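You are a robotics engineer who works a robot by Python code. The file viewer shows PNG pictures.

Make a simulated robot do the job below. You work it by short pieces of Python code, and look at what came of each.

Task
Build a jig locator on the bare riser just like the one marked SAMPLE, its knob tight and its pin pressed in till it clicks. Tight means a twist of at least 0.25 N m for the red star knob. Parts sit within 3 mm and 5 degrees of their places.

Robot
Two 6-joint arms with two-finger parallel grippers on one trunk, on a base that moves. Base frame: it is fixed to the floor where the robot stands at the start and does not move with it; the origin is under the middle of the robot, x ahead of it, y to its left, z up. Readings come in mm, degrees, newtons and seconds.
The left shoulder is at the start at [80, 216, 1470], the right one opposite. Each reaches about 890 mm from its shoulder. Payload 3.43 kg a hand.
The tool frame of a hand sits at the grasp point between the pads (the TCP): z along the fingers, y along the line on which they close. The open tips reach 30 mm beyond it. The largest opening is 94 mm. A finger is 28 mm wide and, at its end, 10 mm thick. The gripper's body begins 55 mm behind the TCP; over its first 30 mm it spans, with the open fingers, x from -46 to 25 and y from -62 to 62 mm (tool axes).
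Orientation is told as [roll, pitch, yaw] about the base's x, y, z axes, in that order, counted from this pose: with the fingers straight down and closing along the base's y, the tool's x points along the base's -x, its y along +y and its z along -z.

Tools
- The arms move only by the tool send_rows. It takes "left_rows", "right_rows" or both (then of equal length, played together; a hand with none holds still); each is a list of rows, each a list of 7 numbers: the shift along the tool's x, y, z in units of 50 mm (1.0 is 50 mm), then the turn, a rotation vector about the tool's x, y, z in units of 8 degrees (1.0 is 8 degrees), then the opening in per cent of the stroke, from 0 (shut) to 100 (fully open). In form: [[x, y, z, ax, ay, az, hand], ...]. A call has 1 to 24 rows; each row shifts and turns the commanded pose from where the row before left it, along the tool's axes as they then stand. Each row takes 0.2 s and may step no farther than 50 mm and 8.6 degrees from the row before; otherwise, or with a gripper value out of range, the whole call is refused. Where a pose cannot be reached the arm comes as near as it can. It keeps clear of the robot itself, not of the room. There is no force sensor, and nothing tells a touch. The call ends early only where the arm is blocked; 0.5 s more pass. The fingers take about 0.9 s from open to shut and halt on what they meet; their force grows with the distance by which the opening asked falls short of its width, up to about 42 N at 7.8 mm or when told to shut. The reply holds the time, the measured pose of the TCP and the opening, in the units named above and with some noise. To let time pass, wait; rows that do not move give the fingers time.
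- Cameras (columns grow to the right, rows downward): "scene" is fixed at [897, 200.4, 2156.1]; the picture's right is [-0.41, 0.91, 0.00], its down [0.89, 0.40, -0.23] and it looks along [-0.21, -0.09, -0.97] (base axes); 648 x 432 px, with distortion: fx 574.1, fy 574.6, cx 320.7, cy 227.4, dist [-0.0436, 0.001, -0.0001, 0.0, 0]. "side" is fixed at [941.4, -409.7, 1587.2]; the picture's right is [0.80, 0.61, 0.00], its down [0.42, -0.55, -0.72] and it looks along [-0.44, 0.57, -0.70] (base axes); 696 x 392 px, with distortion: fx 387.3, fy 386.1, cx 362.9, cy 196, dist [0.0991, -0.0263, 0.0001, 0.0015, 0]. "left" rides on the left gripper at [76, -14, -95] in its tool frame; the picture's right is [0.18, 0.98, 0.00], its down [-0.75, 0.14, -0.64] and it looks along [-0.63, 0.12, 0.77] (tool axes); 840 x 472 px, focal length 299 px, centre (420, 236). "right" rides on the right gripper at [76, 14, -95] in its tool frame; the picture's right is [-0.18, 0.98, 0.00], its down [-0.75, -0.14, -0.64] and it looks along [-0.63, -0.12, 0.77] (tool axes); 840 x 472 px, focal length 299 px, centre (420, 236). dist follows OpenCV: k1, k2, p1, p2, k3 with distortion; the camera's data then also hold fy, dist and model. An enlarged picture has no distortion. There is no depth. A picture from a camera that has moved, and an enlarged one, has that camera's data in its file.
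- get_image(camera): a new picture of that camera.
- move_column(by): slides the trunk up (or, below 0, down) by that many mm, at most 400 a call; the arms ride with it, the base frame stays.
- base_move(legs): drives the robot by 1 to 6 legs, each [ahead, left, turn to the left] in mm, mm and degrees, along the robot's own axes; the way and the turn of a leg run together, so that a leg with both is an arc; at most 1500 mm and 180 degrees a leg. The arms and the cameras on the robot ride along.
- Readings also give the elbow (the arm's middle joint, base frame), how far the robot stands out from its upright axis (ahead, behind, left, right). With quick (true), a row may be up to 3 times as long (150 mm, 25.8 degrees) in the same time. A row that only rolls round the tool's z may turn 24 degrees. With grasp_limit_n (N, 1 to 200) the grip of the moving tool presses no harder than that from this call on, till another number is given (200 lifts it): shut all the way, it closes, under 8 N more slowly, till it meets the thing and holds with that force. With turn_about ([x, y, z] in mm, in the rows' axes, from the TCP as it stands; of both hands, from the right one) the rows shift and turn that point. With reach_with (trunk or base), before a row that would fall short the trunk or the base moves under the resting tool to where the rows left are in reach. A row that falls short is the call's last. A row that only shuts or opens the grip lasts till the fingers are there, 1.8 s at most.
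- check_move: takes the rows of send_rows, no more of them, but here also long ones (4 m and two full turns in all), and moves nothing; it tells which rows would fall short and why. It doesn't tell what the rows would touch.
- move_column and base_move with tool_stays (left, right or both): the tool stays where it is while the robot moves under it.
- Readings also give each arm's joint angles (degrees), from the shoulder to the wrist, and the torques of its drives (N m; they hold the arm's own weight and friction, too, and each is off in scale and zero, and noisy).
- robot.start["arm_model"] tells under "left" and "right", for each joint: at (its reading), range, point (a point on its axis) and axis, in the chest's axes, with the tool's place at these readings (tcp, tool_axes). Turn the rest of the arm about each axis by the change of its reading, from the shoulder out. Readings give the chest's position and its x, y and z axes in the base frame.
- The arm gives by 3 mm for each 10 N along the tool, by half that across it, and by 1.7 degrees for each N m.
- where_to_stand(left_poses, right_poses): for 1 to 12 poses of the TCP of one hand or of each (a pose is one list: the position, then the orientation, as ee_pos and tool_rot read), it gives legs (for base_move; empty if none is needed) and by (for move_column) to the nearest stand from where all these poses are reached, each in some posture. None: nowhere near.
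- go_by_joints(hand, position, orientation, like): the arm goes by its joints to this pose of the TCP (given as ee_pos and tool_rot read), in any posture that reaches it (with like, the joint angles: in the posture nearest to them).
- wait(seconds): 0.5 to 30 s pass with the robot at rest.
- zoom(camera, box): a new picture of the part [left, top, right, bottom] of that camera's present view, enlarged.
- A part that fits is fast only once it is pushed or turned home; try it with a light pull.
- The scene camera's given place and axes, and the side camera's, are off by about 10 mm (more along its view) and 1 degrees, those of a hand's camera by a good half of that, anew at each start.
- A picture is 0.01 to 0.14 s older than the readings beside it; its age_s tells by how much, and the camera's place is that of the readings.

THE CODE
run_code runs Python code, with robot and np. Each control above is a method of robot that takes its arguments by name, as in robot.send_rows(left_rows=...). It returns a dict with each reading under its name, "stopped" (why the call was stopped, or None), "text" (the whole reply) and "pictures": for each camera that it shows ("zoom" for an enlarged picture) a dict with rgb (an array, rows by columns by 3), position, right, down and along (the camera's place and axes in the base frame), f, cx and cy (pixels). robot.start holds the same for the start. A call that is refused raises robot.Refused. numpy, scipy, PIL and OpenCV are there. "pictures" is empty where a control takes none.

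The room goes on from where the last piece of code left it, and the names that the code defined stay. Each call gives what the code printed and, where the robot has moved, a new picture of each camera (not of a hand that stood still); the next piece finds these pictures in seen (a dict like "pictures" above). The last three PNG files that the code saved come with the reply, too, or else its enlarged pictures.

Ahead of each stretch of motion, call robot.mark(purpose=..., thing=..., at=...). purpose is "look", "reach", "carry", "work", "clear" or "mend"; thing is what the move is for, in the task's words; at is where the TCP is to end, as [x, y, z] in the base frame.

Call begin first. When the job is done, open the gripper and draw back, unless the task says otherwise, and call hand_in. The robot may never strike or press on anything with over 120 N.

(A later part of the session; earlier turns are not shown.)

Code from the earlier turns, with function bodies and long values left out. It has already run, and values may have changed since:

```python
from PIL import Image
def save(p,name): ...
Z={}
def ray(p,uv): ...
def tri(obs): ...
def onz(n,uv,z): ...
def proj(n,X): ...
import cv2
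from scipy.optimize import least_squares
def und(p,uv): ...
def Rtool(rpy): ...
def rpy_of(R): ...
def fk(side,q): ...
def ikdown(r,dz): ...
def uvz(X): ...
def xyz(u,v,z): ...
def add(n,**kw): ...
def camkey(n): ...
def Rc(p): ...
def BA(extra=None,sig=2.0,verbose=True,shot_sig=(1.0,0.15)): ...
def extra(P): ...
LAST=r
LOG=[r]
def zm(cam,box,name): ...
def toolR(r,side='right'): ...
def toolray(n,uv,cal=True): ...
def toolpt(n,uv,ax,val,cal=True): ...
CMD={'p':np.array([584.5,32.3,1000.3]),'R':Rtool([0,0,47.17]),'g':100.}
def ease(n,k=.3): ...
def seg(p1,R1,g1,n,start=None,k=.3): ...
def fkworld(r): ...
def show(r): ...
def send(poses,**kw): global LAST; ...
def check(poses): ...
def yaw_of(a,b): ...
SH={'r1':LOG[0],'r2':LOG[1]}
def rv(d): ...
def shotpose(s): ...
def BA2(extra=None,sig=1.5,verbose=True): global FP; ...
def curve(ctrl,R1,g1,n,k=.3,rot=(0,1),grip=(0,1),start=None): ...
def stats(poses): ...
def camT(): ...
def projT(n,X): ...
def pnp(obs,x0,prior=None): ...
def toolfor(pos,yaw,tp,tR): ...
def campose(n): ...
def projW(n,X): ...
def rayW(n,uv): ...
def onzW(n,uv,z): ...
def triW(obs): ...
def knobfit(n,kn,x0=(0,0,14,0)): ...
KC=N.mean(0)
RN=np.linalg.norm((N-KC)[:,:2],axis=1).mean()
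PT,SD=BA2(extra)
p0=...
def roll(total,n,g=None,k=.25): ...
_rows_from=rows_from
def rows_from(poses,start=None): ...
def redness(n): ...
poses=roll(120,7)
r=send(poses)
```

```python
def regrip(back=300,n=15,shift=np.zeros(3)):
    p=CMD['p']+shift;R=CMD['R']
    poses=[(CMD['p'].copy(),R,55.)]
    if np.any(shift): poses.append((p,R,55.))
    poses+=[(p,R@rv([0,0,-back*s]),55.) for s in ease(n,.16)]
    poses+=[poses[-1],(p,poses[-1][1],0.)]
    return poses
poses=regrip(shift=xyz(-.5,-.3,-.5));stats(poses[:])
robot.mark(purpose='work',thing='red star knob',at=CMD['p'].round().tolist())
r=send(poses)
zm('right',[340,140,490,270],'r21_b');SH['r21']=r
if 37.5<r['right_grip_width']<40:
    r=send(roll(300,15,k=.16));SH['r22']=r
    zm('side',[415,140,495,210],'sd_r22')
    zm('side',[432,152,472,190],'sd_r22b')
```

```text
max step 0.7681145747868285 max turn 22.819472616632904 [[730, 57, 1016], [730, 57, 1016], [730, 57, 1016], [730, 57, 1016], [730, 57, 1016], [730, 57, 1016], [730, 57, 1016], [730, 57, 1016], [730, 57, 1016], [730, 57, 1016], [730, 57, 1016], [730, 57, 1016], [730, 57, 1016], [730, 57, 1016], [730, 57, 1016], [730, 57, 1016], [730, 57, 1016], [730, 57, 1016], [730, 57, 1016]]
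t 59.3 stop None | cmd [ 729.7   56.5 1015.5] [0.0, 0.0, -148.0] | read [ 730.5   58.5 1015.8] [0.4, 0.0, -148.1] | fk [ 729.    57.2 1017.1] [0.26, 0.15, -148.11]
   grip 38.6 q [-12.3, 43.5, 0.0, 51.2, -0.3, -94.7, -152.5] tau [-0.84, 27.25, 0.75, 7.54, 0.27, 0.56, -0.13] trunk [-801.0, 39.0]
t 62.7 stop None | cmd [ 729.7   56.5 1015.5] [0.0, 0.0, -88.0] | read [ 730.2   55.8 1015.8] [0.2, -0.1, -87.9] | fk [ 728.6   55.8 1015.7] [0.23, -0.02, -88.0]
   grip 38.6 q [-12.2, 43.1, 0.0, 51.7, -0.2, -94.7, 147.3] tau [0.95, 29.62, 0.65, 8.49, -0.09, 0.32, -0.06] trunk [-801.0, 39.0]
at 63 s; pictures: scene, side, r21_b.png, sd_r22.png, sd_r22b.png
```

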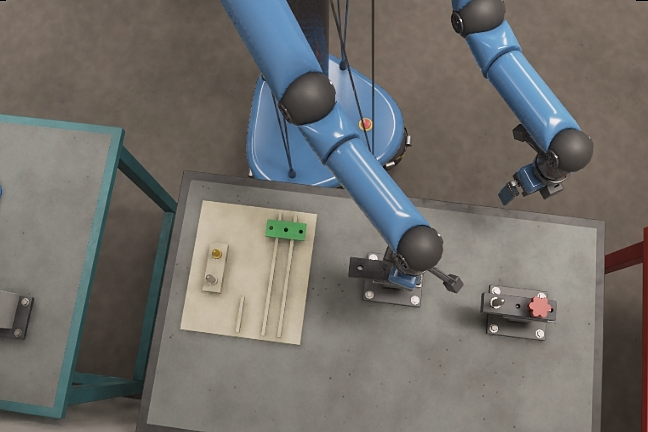

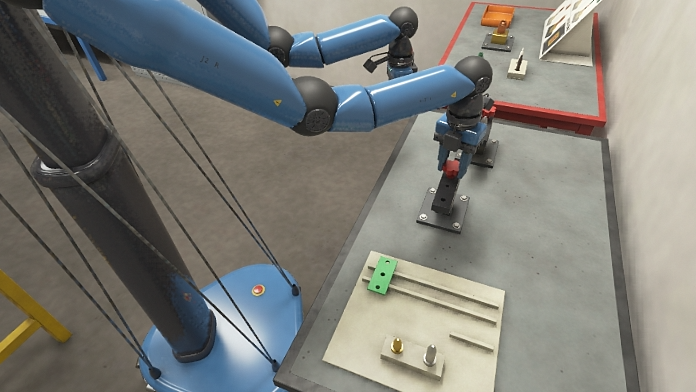

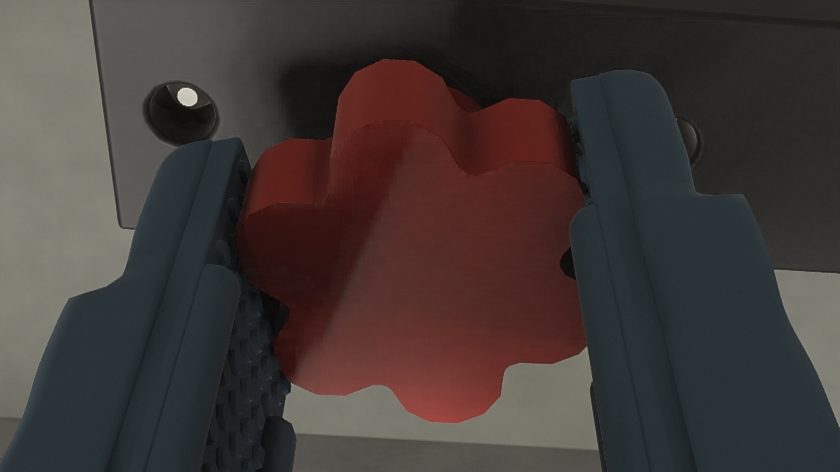

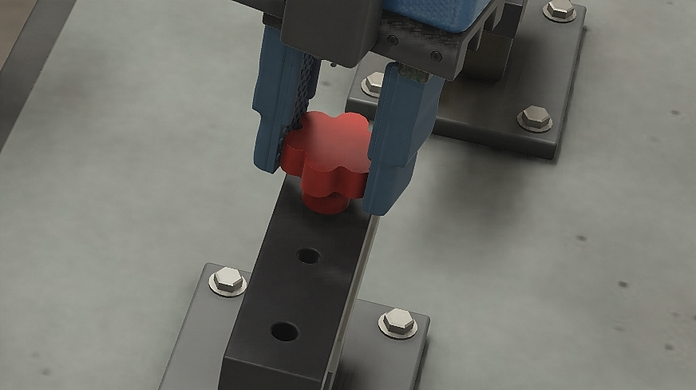

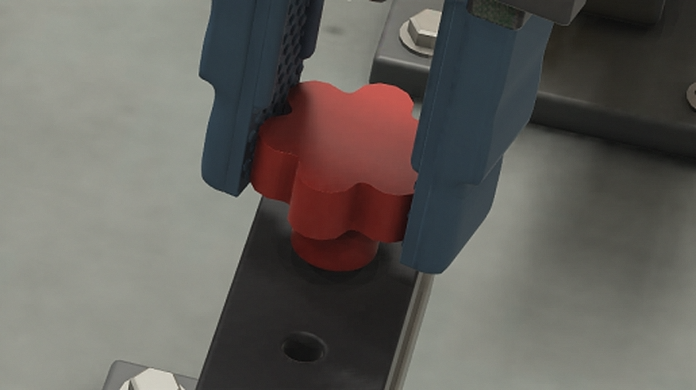

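```python
ST=PT['stud']
def rim(n,c,rad,z): 
    a=np.linspace(0,2*np.pi,360);return projW(n,np.c_[c[0]+rad*np.cos(a),c[1]+rad*np.sin(a),np.full(360,z)])
for rad in(8,9,10):
    for z in(968,969,970,971):
        q=rim('sd_r22b',ST,rad,z);print(rad,z,q[:,0].min().round(1),q[:,0].max().round(1),q[:,1].max().round(1))
def f(x):
    a=np.radians(np.array([0,60,120,180,240,300])+x[1]);Q=projW('sd_r22b',np.c_[ST[0]+RN*np.cos(a),ST[1]+RN*np.sin(a),np.full(6,x[0])])
    return np.concatenate([Q[np.argmin(np.linalg.norm(Q-uv,axis=1))]-uv for uv in[(347,92),(299,157),(360,185)]])
s=least_squares(f,[1002,0.5]);print(s.x,s.fun)
a=redness('sd_r20')[100:220,295:360];b=redness('sd_r22')[100:220,295:360];ys=np.arange(100,220)[:,None]
print((b*ys).sum()/b.sum()-(a*ys).sum()/a.sum())
print(uvz(PT['y0']),uvz(PT['y3']),uvz(PT['mat11']),uvz(KC))
zm('side',[468,100,508,138],'sd_smpk')
```

```text
8 968 296.1 365.9 276.4
8 969 296.7 366.6 273.1
8 970 297.4 367.3 269.9
8 971 298.0 368.0 266.6
9 968 291.7 370.2 279.2
9 969 292.4 370.9 276.0
9 970 293.0 371.7 272.7
9 971 293.7 372.4 269.5
10 968 287.4 374.6 282.1
10 969 288.0 375.3 278.9
10 970 288.7 376.0 275.6
10 971 289.3 376.8 272.4
[1002.7    3.5] [ 1.3  1.6 -2.   0.6  2.2 -1.9]
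1.3712921434355962
[727.8 -25.5 968.1] [728.7  90.4 967.9] [ 895.1 -135.4  856. ] [ 841.4 -254.1  888.4]
at 63 s; pictures: sd_smpk.png
```

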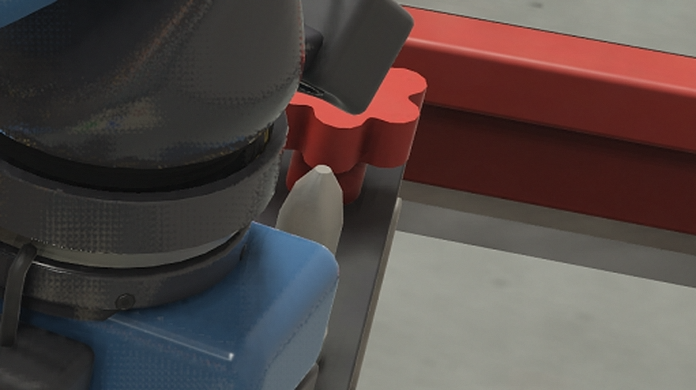

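```python
r=send(regrip(shift=xyz(-.3,-.2,-1.0)))
if 37.5<r['right_grip_width']<40:
    r=send(roll(300,15,k=.16));SH['r23']=r
    zm('side',[432,152,472,190],'sd_r23b')
def knobz(n,pts,z0=1002):
    def f(x):
        a=np.radians(np.array([0,60,120,180,240,300])+x[1]);Q=projW(n,np.c_[ST[0]+RN*np.cos(a),ST[1]+RN*np.sin(a),np.full(6,x[0])])
        return np.concatenate([Q[np.argmin(np.linalg.norm(Q-uv,axis=1))]-uv for uv in pts])
    s=least_squares(f,[z0,0.5]);print(s.x,s.fun)
def hubedge(n):
    m=redness(n)[240:300,322:345];return 240+m.sum(0).mean()
print(hubedge('sd_r22b'),hubedge('sd_r23b'))
```

```text
t 67.8 stop None | cmd [ 729.4   56.3 1014.5] [0.0, 0.0, -148.0] | read [ 730.5   55.9 1015.8] [0.0, -0.1, -147.9] | fk [ 728.9   56.2 1015.5] [-0.04, -0.13, -147.97]
   grip 38.6 q [-12.1, 43.4, 0.0, 51.1, 0.1, -94.6, -152.8] tau [0.68, 27.03, 0.66, 6.95, -0.04, 0.1, -0.13] trunk [-801.0, 39.0]
t 71.3 stop None | cmd [ 729.4   56.3 1014.5] [0.0, 0.0, -88.0] | read [ 729.9   56.2 1013.5] [0.0, -0.1, -88.1] | fk [ 728.5   56.6 1014.9] [-0.05, -0.08, -88.08]
   grip 38.6 q [-12.2, 43.4, 0.0, 51.0, 0.0, -94.5, 147.4] tau [0.92, 29.31, 0.63, 8.44, -0.09, 0.28, -0.16] trunk [-801.0, 39.0]
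267.2490688514838 269.6852351456451
at 71 s; pictures: scene, side, sd_r23b.png
```

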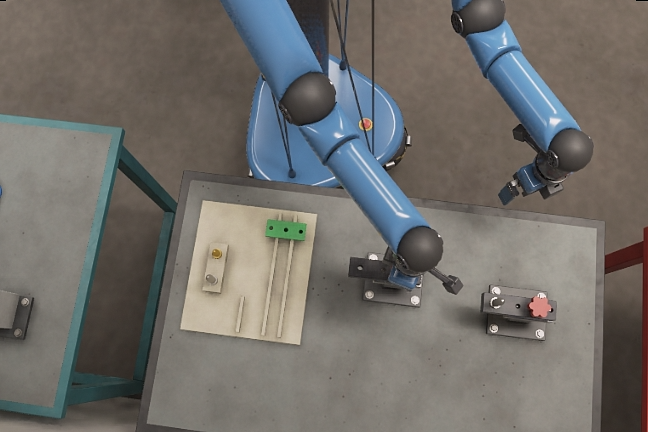

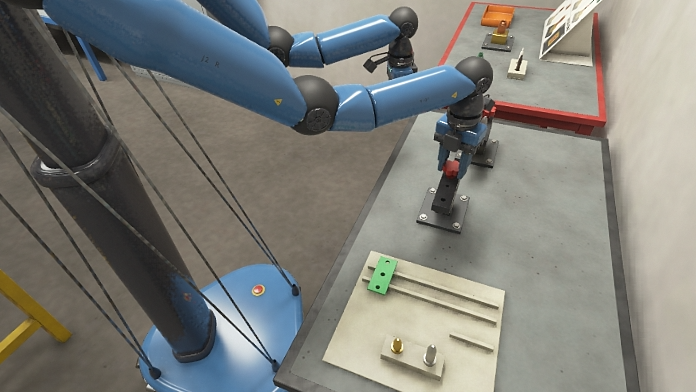

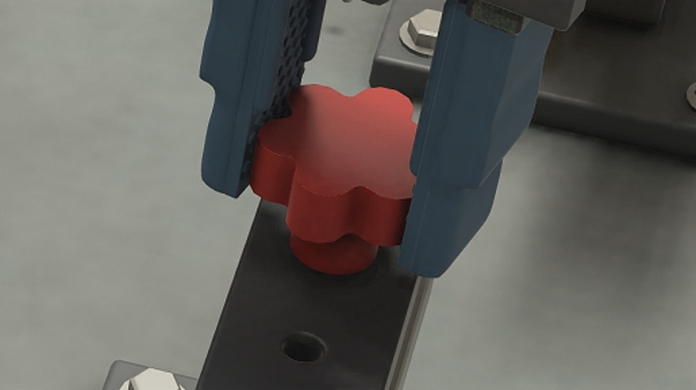

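```python
T0=np.mean([x['right_joint torques'][6] for x in LOG]);print('zero',T0,np.std([x['right_joint torques'][6] for x in LOG]))
def twist(r): return r['right_joint torques'][6]-T0
r=send(regrip(shift=xyz(0,0,-1.1)),grasp_limit_n=22)
turned=0
if 37.5<r['right_grip_width']<40.5:
    for a,n in((180,10),(60,3),(60,3)):
        r=send(roll(a,n,k=.16));turned+=a;print('twist',twist(r))
        if abs(twist(r))>.12 or r['stopped']: break
zm('side',[432,152,472,190],'sd_r24b');print(turned,hubedge('sd_r24b'))
```

```text
zero -0.11633333333333333 0.035069771725645564
t 76.6 stop None | cmd [ 729.4   56.3 1013.4] [0.0, 0.0, -148.0] | read [ 730.5   56.3 1013.3] [0.1, -0.2, -148.2] | fk [ 728.3   57.4 1014.7] [0.23, -0.21, -148.19]
   grip 39.0 q [-12.3, 43.7, 0.0, 50.4, -0.1, -94.4, -152.4] tau [-1.44, 27.63, 0.73, 8.11, 0.24, 0.05, -0.08] trunk [-801.0, 39.0]
t 79.0 stop None | cmd [ 729.4   56.3 1013.4] [0.0, 0.0, 32.0] | read [ 728.4   56.1 1012.7] [0.2, 0.0, 31.8] | fk [ 728.1   56.3 1014. ] [0.31, 0.04, 31.74]
   grip 39.0 q [-12.1, 43.1, 0.0, 51.4, 0.3, -94.4, 27.5] tau [0.88, 29.06, 0.73, 8.39, -0.14, 0.24, -0.07] trunk [-801.0, 39.0]
twist 0.046333333333333324
t 80.1 stop None | cmd [ 729.4   56.3 1013.4] [0.0, 0.0, -28.0] | read [ 729.7   56.4 1012.8] [0.2, 0.0, -28.0] | fk [ 728.1   56.7 1013.5] [0.21, 0.09, -27.97]
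   grip 39.0 q [-12.2, 43.1, 0.0, 51.3, 0.1, -94.2, 87.3] tau [1.06, 29.28, 0.68, 8.67, -0.05, 0.15, -0.14] trunk [-801.0, 39.0]
twist -0.023666666666666683
t 81.5 stop None | cmd [ 729.4   56.3 1013.4] [0.0, 0.0, -88.0] | read [ 730.1   56.5 1012.5] [0.3, 0.1, -88.0] | fk [ 728.2   57.2 1013.9] [0.2, 0.12, -87.99]
   grip 39.0 q [-12.3, 43.2, 0.0, 51.2, -0.1, -94.2, 147.4] tau [0.76, 30.5, 0.72, 9.61, -0.11, 0.07, -0.16] trunk [-801.0, 39.0]
twist -0.04366666666666667
300 270.9564078494666
at 82 s; pictures: scene, side, sd_r24b.png
```

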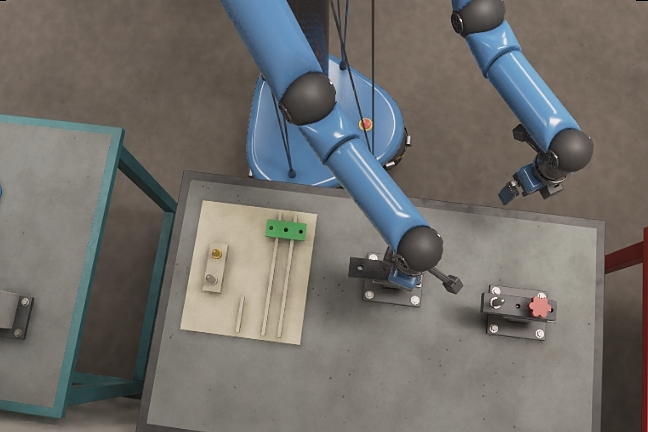

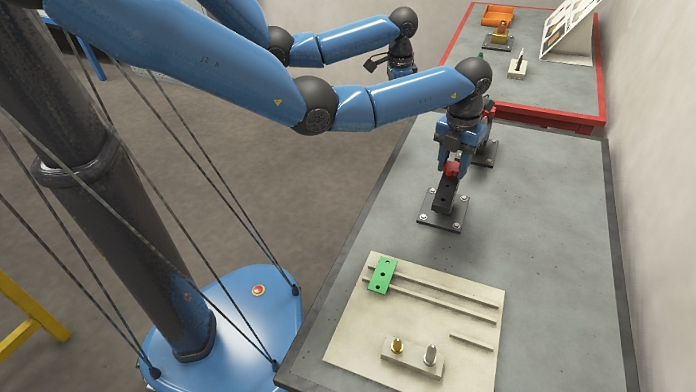

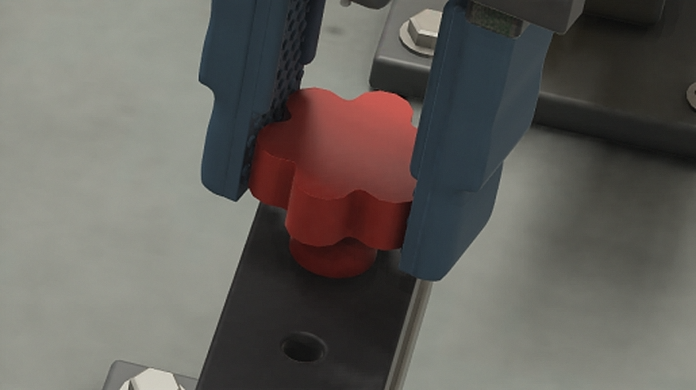

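```python
r=send(regrip(shift=xyz(0,0,-1.2)))
turned=0
if 37.5<r['right_grip_width']<40.5:
    for a,n in((45,3),)*6+((30,2),):
        r=send(roll(a,n,k=.16));turned+=a;print('twist',twist(r))
        if abs(twist(r))>.12 or r['stopped']: break
zm('side',[432,152,472,190],'sd_r25b');print(turned,hubedge('sd_r25b'))
zm('right',[340,140,490,270],'r25_b')
```

```text
t 87.1 stop None | cmd [ 729.4   56.3 1012.2] [0.0, 0.0, -148.0] | read [ 729.1   57.2 1013.4] [0.1, 0.3, -148.0] | fk [ 728.8   56.5 1015.1] [-0.05, 0.32, -148.09]
   grip 38.7 q [-12.2, 43.1, 0.0, 51.6, -0.1, -94.4, -152.6] tau [-0.47, 25.1, 0.73, 7.29, 0.25, -0.34, -0.13] trunk [-801.0, 39.0]
t 88.1 stop None | cmd [ 729.4   56.3 1012.2] [0.0, 0.0, 167.0] | read [ 729.    57.  1013.2] [-0.1, 0.2, 166.7] | fk [ 727.8   56.5 1014. ] [-0.04, 0.22, 166.7]
   grip 38.7 q [-12.3, 43.1, 0.0, 51.4, -0.2, -94.4, -107.3] tau [-0.77, 25.17, 0.67, 6.45, 0.21, -0.61, -0.09] trunk [-801.0, 39.0]
twist 0.026333333333333334
t 89.0 stop None | cmd [ 729.4   56.3 1012.2] [0.0, 0.0, 122.0] | read [ 729.    57.  1013.1] [0.0, 0.2, 121.9] | fk [ 729.2   56.3 1014.3] [-0.1, 0.18, 121.8]
   grip 38.7 q [-12.2, 43.4, 0.0, 50.9, -0.2, -94.3, -62.5] tau [-0.14, 26.31, 0.7, 6.47, 0.29, -0.11, -0.12] trunk [-801.0, 39.0]
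twist -0.0036666666666666653
t 90.5 stop None | cmd [ 729.4   56.3 1012.2] [0.0, 0.0, 77.0] | read [ 728.9   57.  1012.9] [-0.1, 0.2, 76.8] | fk [ 728.4   56.1 1013.2] [-0.01, 0.31, 76.71]
   grip 38.7 q [-12.2, 43.5, 0.0, 50.5, -0.1, -94.3, -17.4] tau [0.58, 25.61, 0.77, 6.26, -0.03, 0.28, -0.16] trunk [-801.0, 39.0]
twist -0.04366666666666667
t 91.5 stop None | cmd [ 729.4   56.3 1012.2] [0.0, 0.0, 32.0] | read [ 728.5   56.  1011.9] [-0.2, 0.1, 31.8] | fk [ 728.5   56.6 1013.7] [-0.09, 0.17, 31.82]
   grip 38.7 q [-12.2, 43.5, 0.0, 50.6, 0.0, -94.3, 27.5] tau [1.58, 27.16, 0.75, 8.23, -0.29, 0.7, -0.09] trunk [-801.0, 39.0]
twist 0.026333333333333334
t 92.5 stop None | cmd [ 729.4   56.3 1012.2] [0.0, 0.0, -13.0] | read [ 728.6   56.2 1011.8] [-0.2, 0.3, -13.2] | fk [ 728.6   56.2 1013.2] [-0.03, 0.22, -13.27]
   grip 38.7 q [-12.1, 43.4, 0.0, 50.7, 0.2, -94.2, 72.5] tau [1.05, 27.51, 0.61, 7.14, -0.08, 0.21, -0.09] trunk [-801.0, 39.0]
twist 0.026333333333333334
t 93.4 stop None | cmd [ 729.4   56.3 1012.2] [0.0, 0.0, -58.0] | read [ 728.7   56.2 1011.7] [0.0, 0.2, -57.0] | fk [ 728.6   56.2 1013.3] [-0.08, 0.18, -56.97]
   grip 39.1 q [-12.1, 43.3, 0.0, 50.9, 0.2, -94.2, 116.2] tau [1.14, 27.13, 0.72, 7.06, 0.0, 0.07, 0.5] trunk [-801.0, 39.0]
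twist 0.6163333333333333
270 276.630144010289
at 93 s; pictures: scene, right, side, sd_r25b.png, r25_b.png
```

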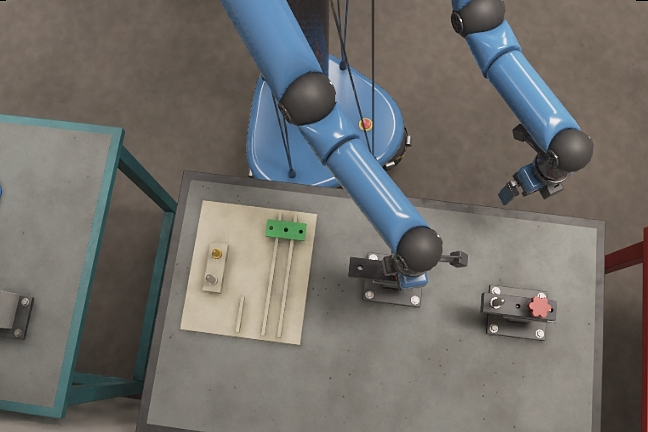

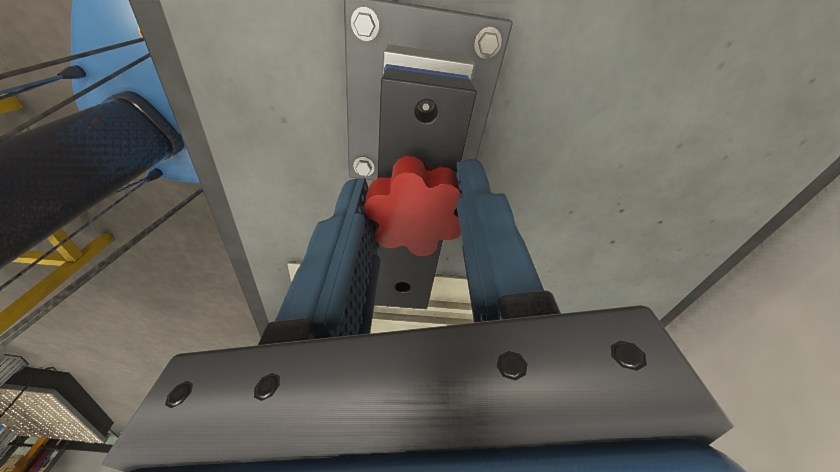

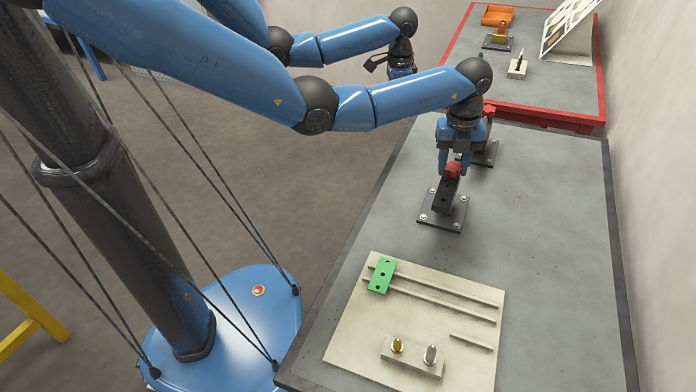

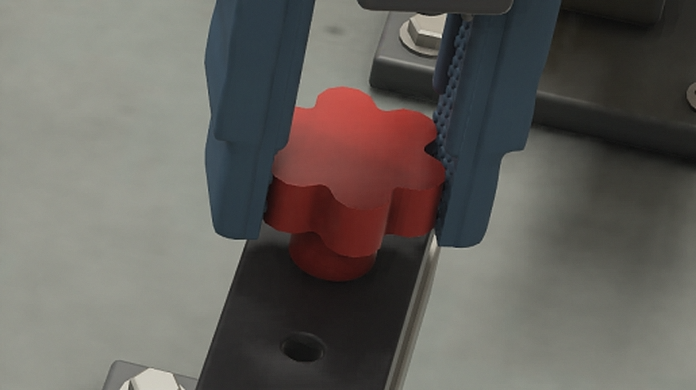

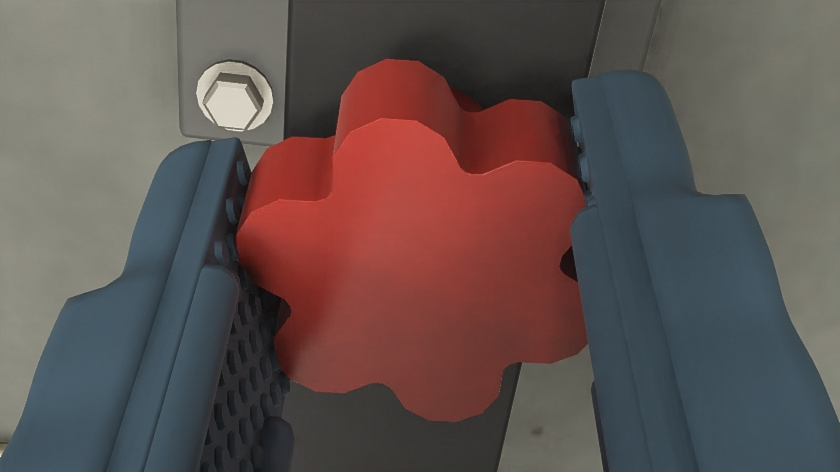

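```python
PS=PT['pinS'];print(uvz(PS),uvz(PT['h11']))
for rad,z in((12,876),(12,882),(12,884),(11.5,883),(8,900),(9,900),(8.5,883)):
    q=rim('sd_pin',PS,rad,z);print(rad,z,q[:,0].min().round(1),q[:,0].max().round(1),q[:,1].min().round(1),q[:,1].max().round(1))
img=Z['r1_kit']['rgb'].copy()
def draw(n,circles,name,sc=1):
    img=np.ascontiguousarray(Z[n]['rgb'].copy())
    for c,rad,z in circles: cv2.polylines(img,[(rim(n,c,rad,z)*16).astype(np.int32)],True,(0,255,0),1,cv2.LINE_AA,4)
    Image.fromarray(img).save(name)
cs=[(PS,12,876),(PS,12,883),(PS,8.5,883),(PS,8.5,915),(PS,2,931.2)]
draw('sd_pin',cs,'d1.png');draw('l_kit2',cs,'d2.png')
```

```text
[ 778.9 -343.5  930.9] [ 804.1 -323.9  875.8]
12 876 257.9 376.3 163.3 280.4
12 882 261.0 380.2 150.5 268.0
12 884 262.1 381.5 146.1 263.8
11.5 883 264.0 378.4 150.7 263.4
8 900 290.8 371.8 130.3 209.4
9 900 285.8 376.8 125.5 214.5
8.5 883 278.9 363.4 165.1 248.4
at 93 s; pictures: d1.png, d2.png
```

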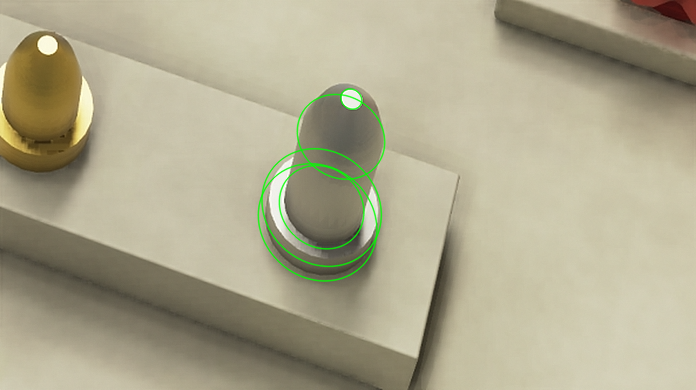

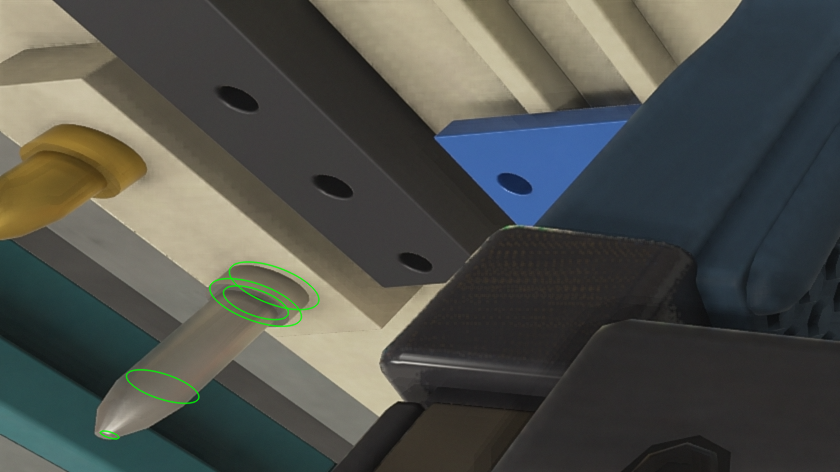

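```python
robot.mark(purpose='clear',thing='red star knob',at=(CMD['p']+xyz(0,-10,30)).round().tolist())
r=send([(CMD['p'].copy(),CMD['R'],56.)],grasp_limit_n=200)
tgt=np.r_[PS[:2],914.8]+xyz(.5,.2,0)
poses=curve([CMD['p']+xyz(0,0,22),CMD['p']+xyz(2,-22,36),xyz(765,-260,1015),tgt+[0,0,80],tgt+[0,0,45],tgt+[0,0,20],tgt],Rtool([0,0,-73.3]),32,17,k=.25,rot=(.15,.7),grip=(.2,.55))
stats(poses);check(poses)
robot.mark(purpose='reach',thing='steel pin',at=tgt.round().tolist())
r=send(poses);SH['r26']=r
zm('right',[300,110,540,330],'r26_a')
zm('side',[395,310,470,385],'sd_r26')
zm('side',[415,140,495,210],'sd_r26b')
```

```text
t 94.1 stop None | cmd [ 729.4   56.3 1012.2] [0.0, 0.0, -58.0] | read [ 729.9   56.2 1011.8] [0.0, 0.2, -57.9] | fk [ 728.5   56.2 1012.7] [-0.08, 0.18, -57.97]
   grip 53.2 q [-12.1, 43.3, 0.0, 50.8, 0.2, -94.1, 117.2] tau [0.63, 27.33, 0.63, 7.37, -0.01, -0.17, -0.08] trunk [-801.0, 39.0]
max step 35.80837782088675 max turn 2.026869067842851 [[729, 56, 1021], [730, 46, 1034], [733, 21, 1039], [737, -12, 1039], [741, -48, 1037], [745, -83, 1034], [749, -119, 1030], [753, -154, 1026], [757, -189, 1022], [762, -224, 1017], [766, -260, 1012], [771, -294, 1005], [777, -328, 993], [779, -343, 966], [779, -343, 940], [779, -343, 923], [779, -343, 915]]
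every row is in reach
t 98.1 stop None | cmd [ 779.4 -343.3  914.8] [0.0, 0.0, -73.3] | read [ 779.3 -342.3  914.9] [0.2, -0.1, -73.2] | fk [ 777.8 -343.4  915.6] [0.21, 0.01, -73.18]
   grip 30.0 q [30.0, 22.4, 0.0, 69.1, 0.0, -91.3, 90.3] tau [0.81, 20.56, 0.69, 7.17, -0.02, -0.22, -0.14] trunk [-801.0, 39.0]
at 98 s; pictures: scene, right, side, r26_a.png, sd_r26.png, sd_r26b.png
```

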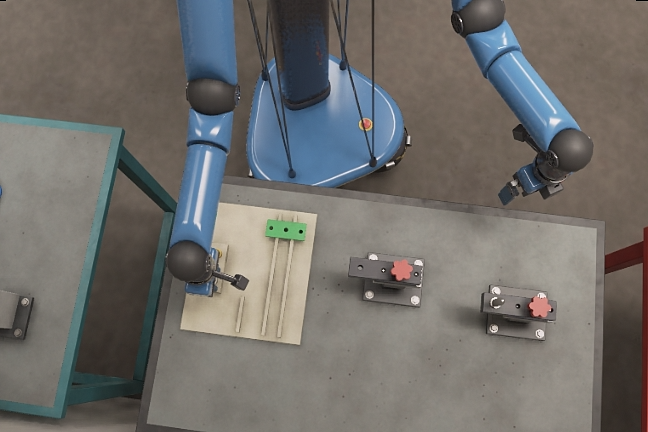

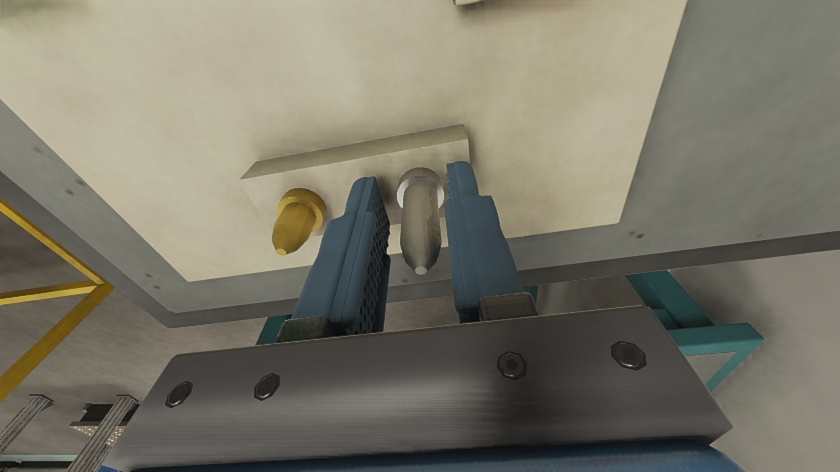

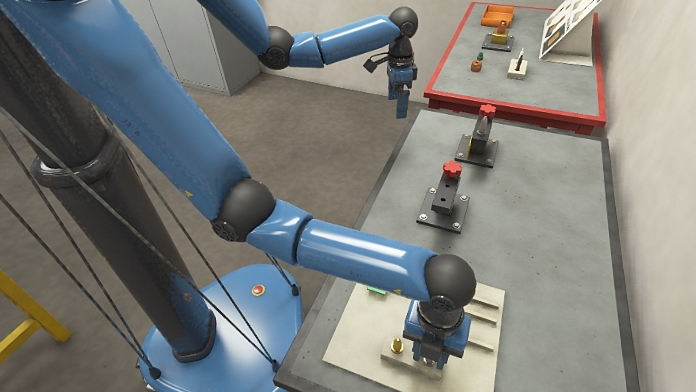

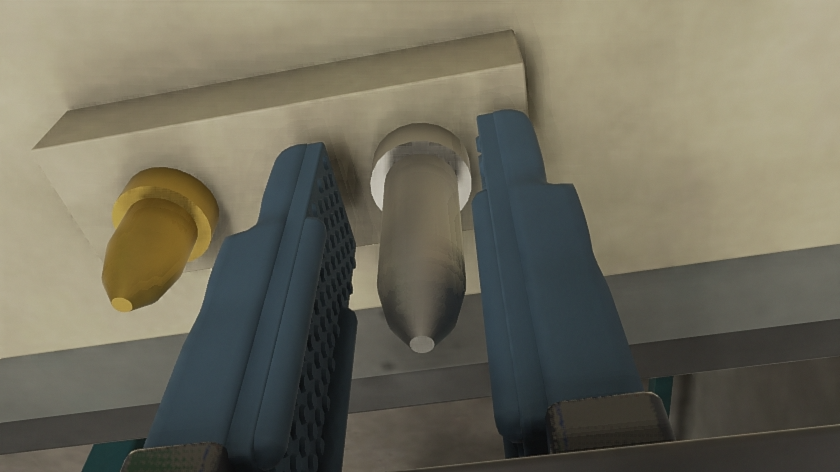

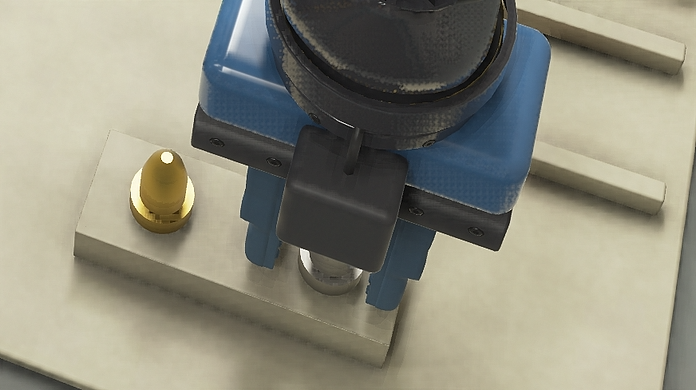

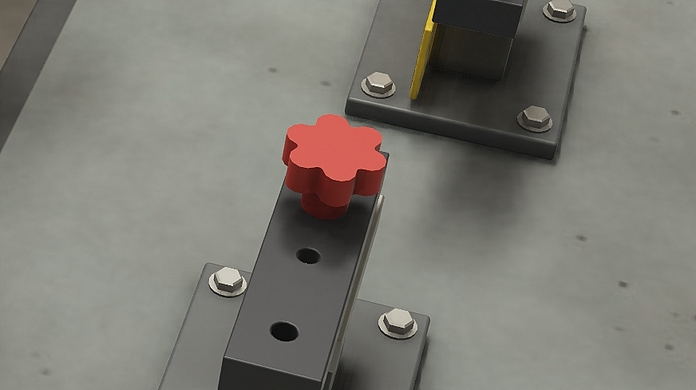

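```python
add('r26_a',pinS=(421.5,344.5),pinG=(122,305),h01=(33,149),h11=(524,62))
add('sd_r26',pinG=(167,157),h00=(76,232),h01=(110,127))
PT,SD=BA2(extra,verbose=False)
p,R=shotpose('r26');d=R.T@(PT['pinS']-p);print('pin tip in tool',d,uvz(PT['pinS']),uvz(p))
zm('scene',[335,240,435,307],'sc_r26')
p0=CMD['p']+CMD['R']@np.array([0,d[1],0])
r=send([(p0,CMD['R'],24.),(p0,CMD['R'],0.),(p0,CMD['R'],0.)]);SH['r27']=r
zm('right',[340,140,500,300],'r27_a')
```

```text
pin tip in tool [ -0.9   1.7 -15.9] [ 779.  -344.1  931.3] [ 777.3 -343.1  915.3]
t 99.2 stop None | cmd [ 781.1 -343.3  914.8] [0.0, 0.0, -73.3] | read [ 781.  -342.9  915.3] [0.1, -0.1, -73.2] | fk [ 779.  -343.4  915.4] [0.11, 0.01, -73.18]
   grip 14.9 q [30.0, 22.7, 0.0, 68.6, 0.0, -91.2, 90.3] tau [0.78, 19.86, 0.79, 7.38, -0.04, -0.16, -0.12] trunk [-801.0, 39.0]
at 99 s; pictures: scene, right, side, sc_r26.png, r27_a.png
```

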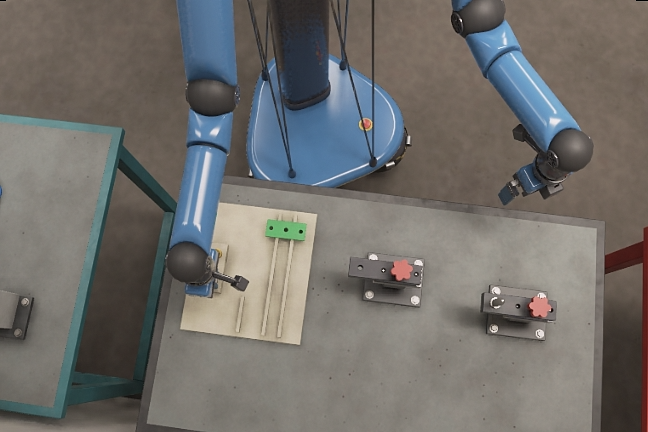

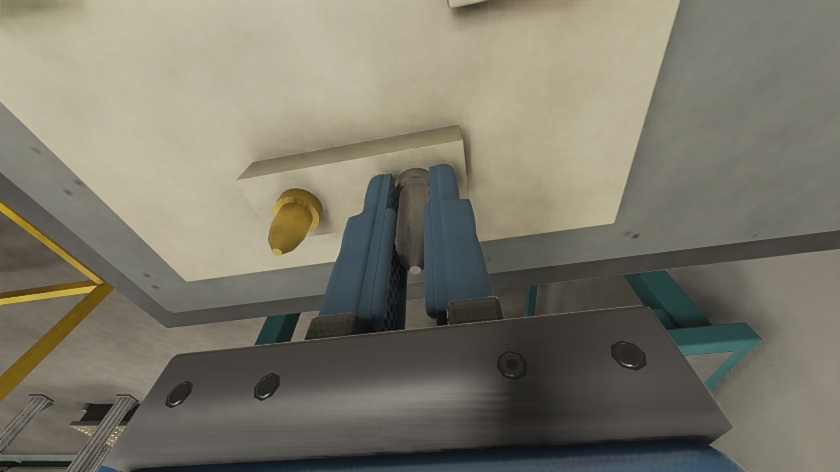

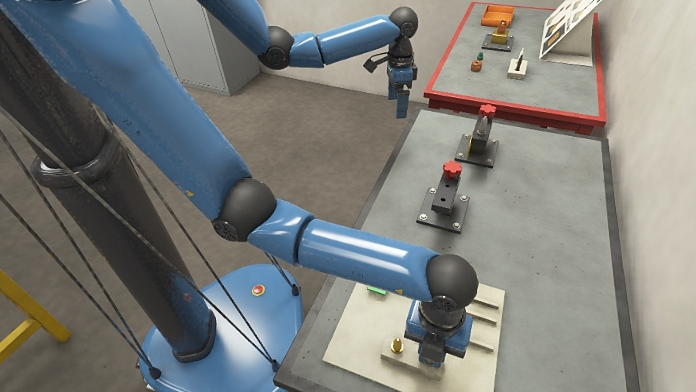

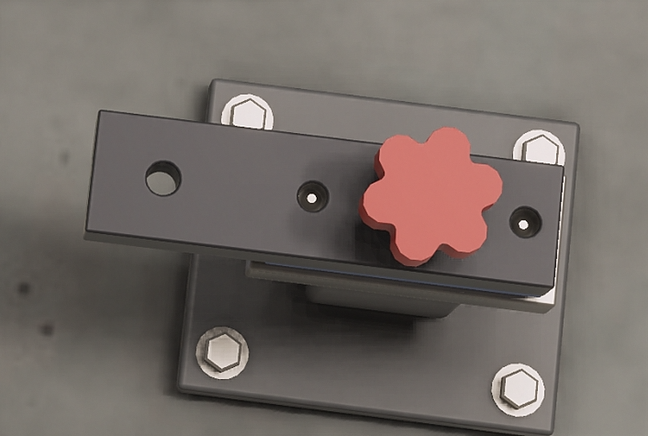

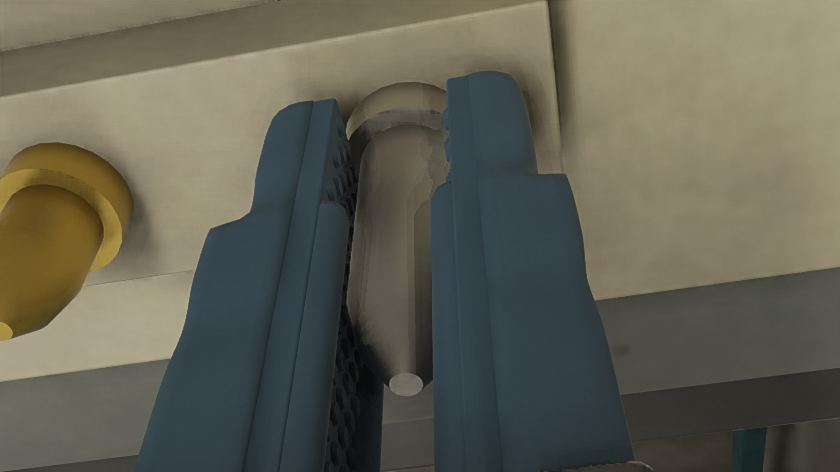

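```python
HOLE=triW([('sc_r26',(163.5,178)),('sd_r26b',(283.5,331))]);print(uvz(HOLE),uvz(PT['y0']))
tip=toolpt('r27_a',(406,384),2,-15.9);print(tip)
p1=np.r_[HOLE[:2],1033.]-CMD['R']@np.array([tip[0],0,0])+xyz(1.2,-.3,0)
c=uvz(CMD['p'])
poses=curve([xyz(c[0],c[1],945),xyz(c[0],c[1],985),xyz(768,-280,1035),p1+xyz(10,-70,8),p1+xyz(2,-15,4),p1],CMD['R'],0,17,k=.28)
stats(poses);check(poses)
robot.mark(purpose='carry',thing='steel pin',at=(p1-[0,0,26]).round().tolist())
r=send(poses);SH['r28']=r
zm('right',[330,90,510,300],'r28_a')
zm('side',[412,160,478,215],'sd_r28')
zm('scene',[325,235,425,302],'sc_r28')
```

```text
[727.6 -25.9 967.9] [727.7 -25.9 968.1]
[ -0.7  -0.1 -15.9]
max step 29.829832566518828 max turn 0.0 [[781, -343, 922], [781, -343, 934], [781, -342, 954], [779, -335, 978], [776, -318, 1002], [771, -293, 1017], [766, -265, 1026], [761, -236, 1032], [757, -207, 1035], [752, -177, 1037], [747, -148, 1039], [743, -118, 1039], [738, -89, 1039], [734, -64, 1038], [731, -45, 1036], [730, -32, 1034], [729, -26, 1033]]
every row is in reach
t 103.0 stop None | cmd [ 728.8  -25.5 1033. ] [0.0, 0.0, -73.3] | read [ 728.   -24.4 1034.1] [0.1, -0.1, -73.2] | fk [ 727.8  -24.8 1036.4] [0.22, 0.04, -73.21]
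   grip 14.9 q [-5.9, 32.9, 0.0, 73.7, -0.1, -106.4, 126.2] tau [0.64, 24.16, 0.8, 8.02, 0.03, -0.06, -0.13] trunk [-801.0, 39.0]
at 103 s; pictures: scene, right, side, r28_a.png, sd_r28.png, sc_r28.png
```

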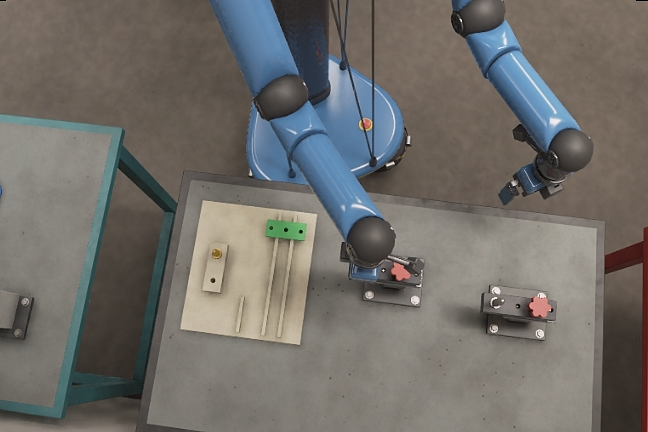

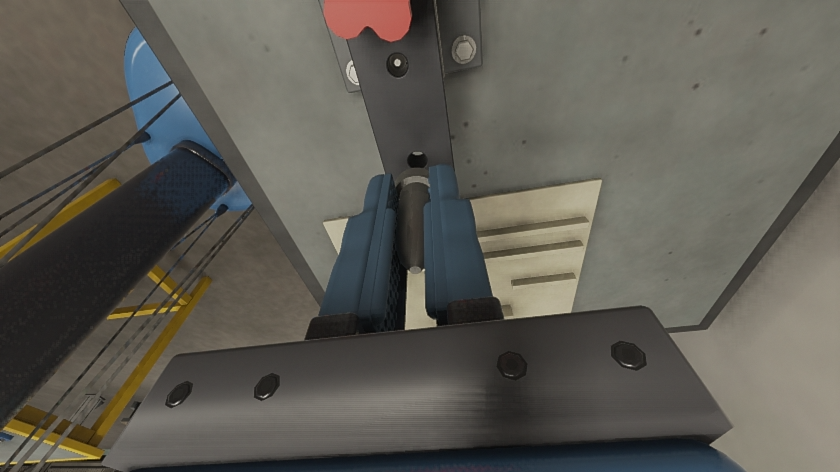

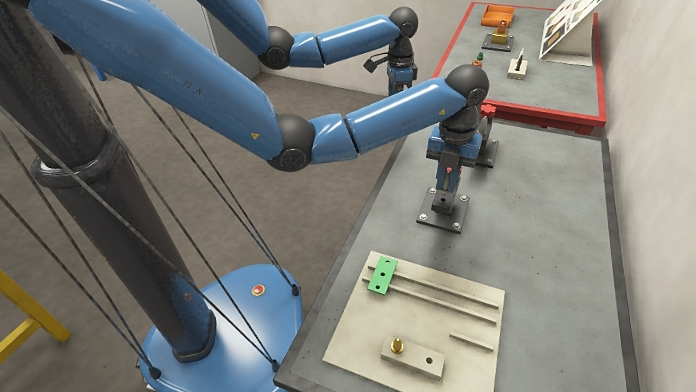

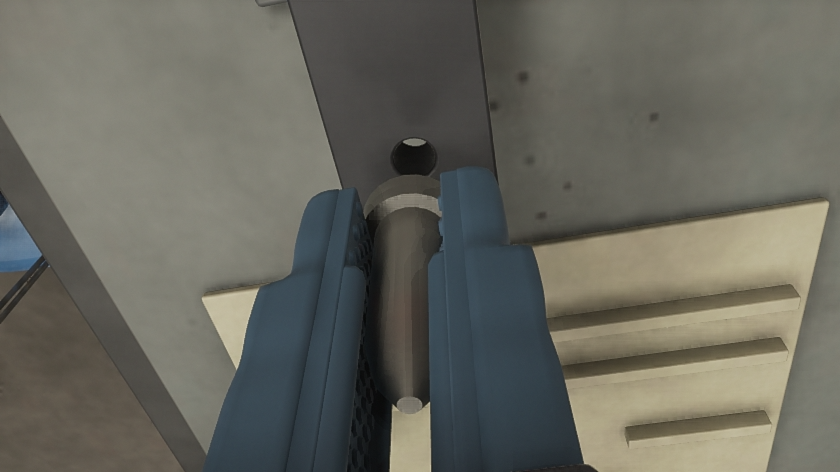

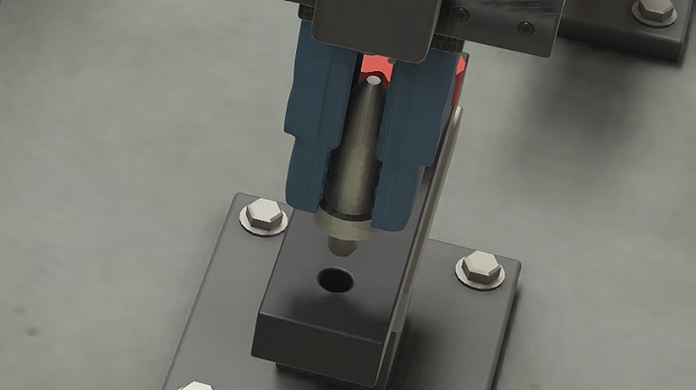

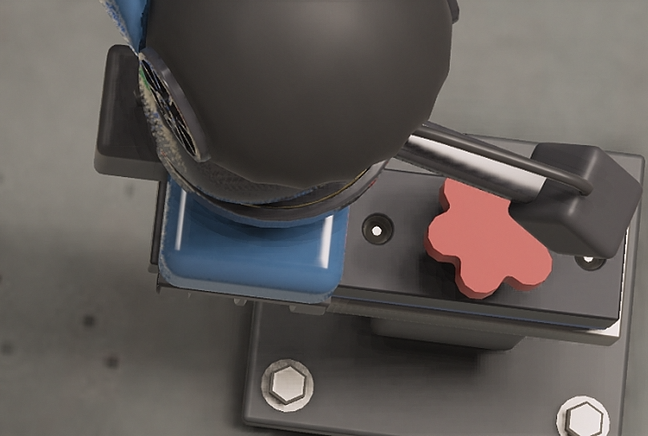

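```python
add('r28_a',H=(414,157.5),ptip=(410,405.5),mat11=(829,200),mat01=(202,296))
add('sd_r28',H=(335.5,280),ptip=(373.5,80.5))
add('sc_r26',H=(163.5,178),dowA=(312,198),dowB=(523,224.5));add('sd_r26b',H=(283.5,331))
PT,SD=BA2(extra,verbose=False)
p,R=shotpose('r28');print(uvz(p),'H',uvz(PT['H']),'tip',uvz(PT['ptip']),R.T@(PT['ptip']-p),'H in tool',R.T@(PT['H']-p))
ax=PT['ptip'];zt=ax[2]
cs=[(ax,11,zt-55),(ax,11,zt-47),(ax,5,zt-69),(ax,3,zt-73),(PT['H'],6,968)]
zm('side',[428,178,462,206],'sd_r28b');zm('right',[380,140,450,200],'r28_b')
draw('sd_r28b',cs,'d1.png');draw('r28_b',cs,'d2.png')
```

```text
[ 727.6  -25.2 1036.6] H [727.7 -25.8 967.8] tip [ 727.2  -27.1 1051.3] [ -1.9  -0.3 -14.7] H in tool [-0.6 -0.1 68.8]
at 103 s; pictures: r28_b.png, d1.png, d2.png
```

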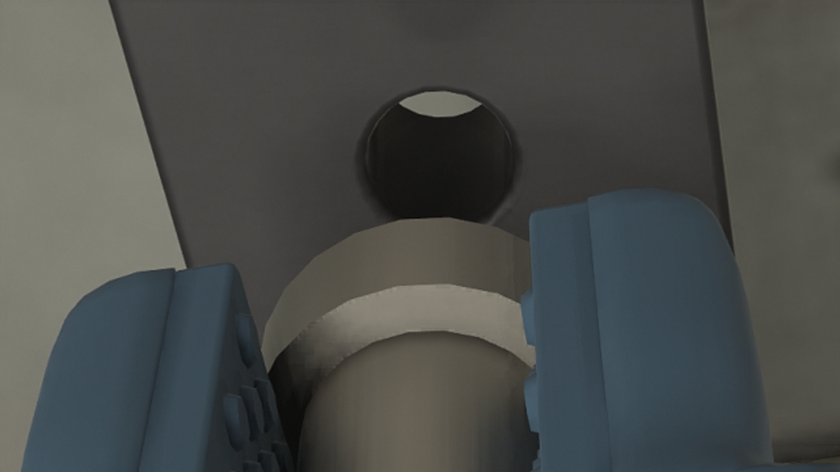

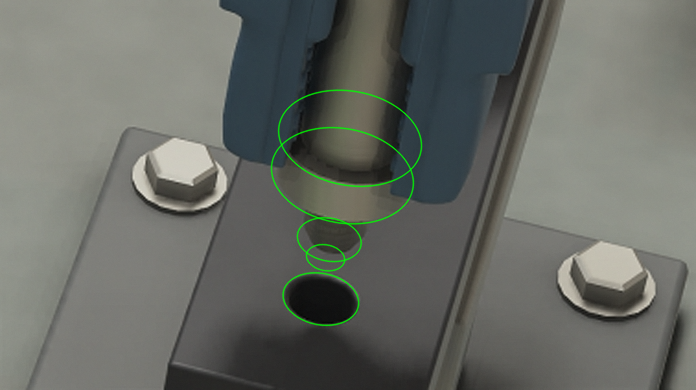

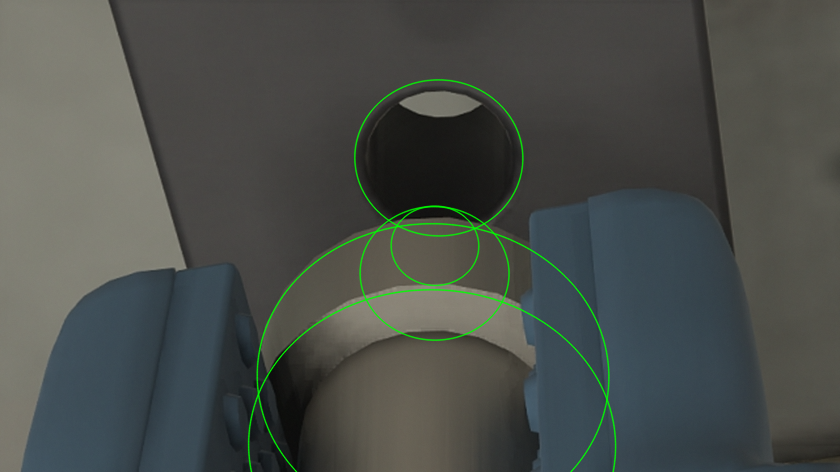

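```python
poses=curve([CMD['p']+xyz(.1,.7,-6),CMD['p']+xyz(.1,.7,-25)],CMD['R'],0,6)
r=send(poses);SH['r29']=r
zm('side',[428,178,462,206],'sd_r29b');zm('right',[340,140,500,300],'r29_a')
```

```text
t 104.4 stop None | cmd [ 728.9  -24.8 1008. ] [0.0, 0.0, -73.3] | read [ 729.6  -24.3 1012.3] [0.4, 0.0, -73.1] | fk [ 728.7  -24.6 1012.9] [0.36, 0.02, -73.23]
   grip 14.9 q [-5.9, 32.4, 0.0, 70.3, -0.2, -102.4, 126.2] tau [-0.56, 18.08, 0.79, 4.74, 0.12, 0.07, -0.08] trunk [-801.0, 39.0]
at 104 s; pictures: scene, right, side, sd_r29b.png, r29_a.png
```

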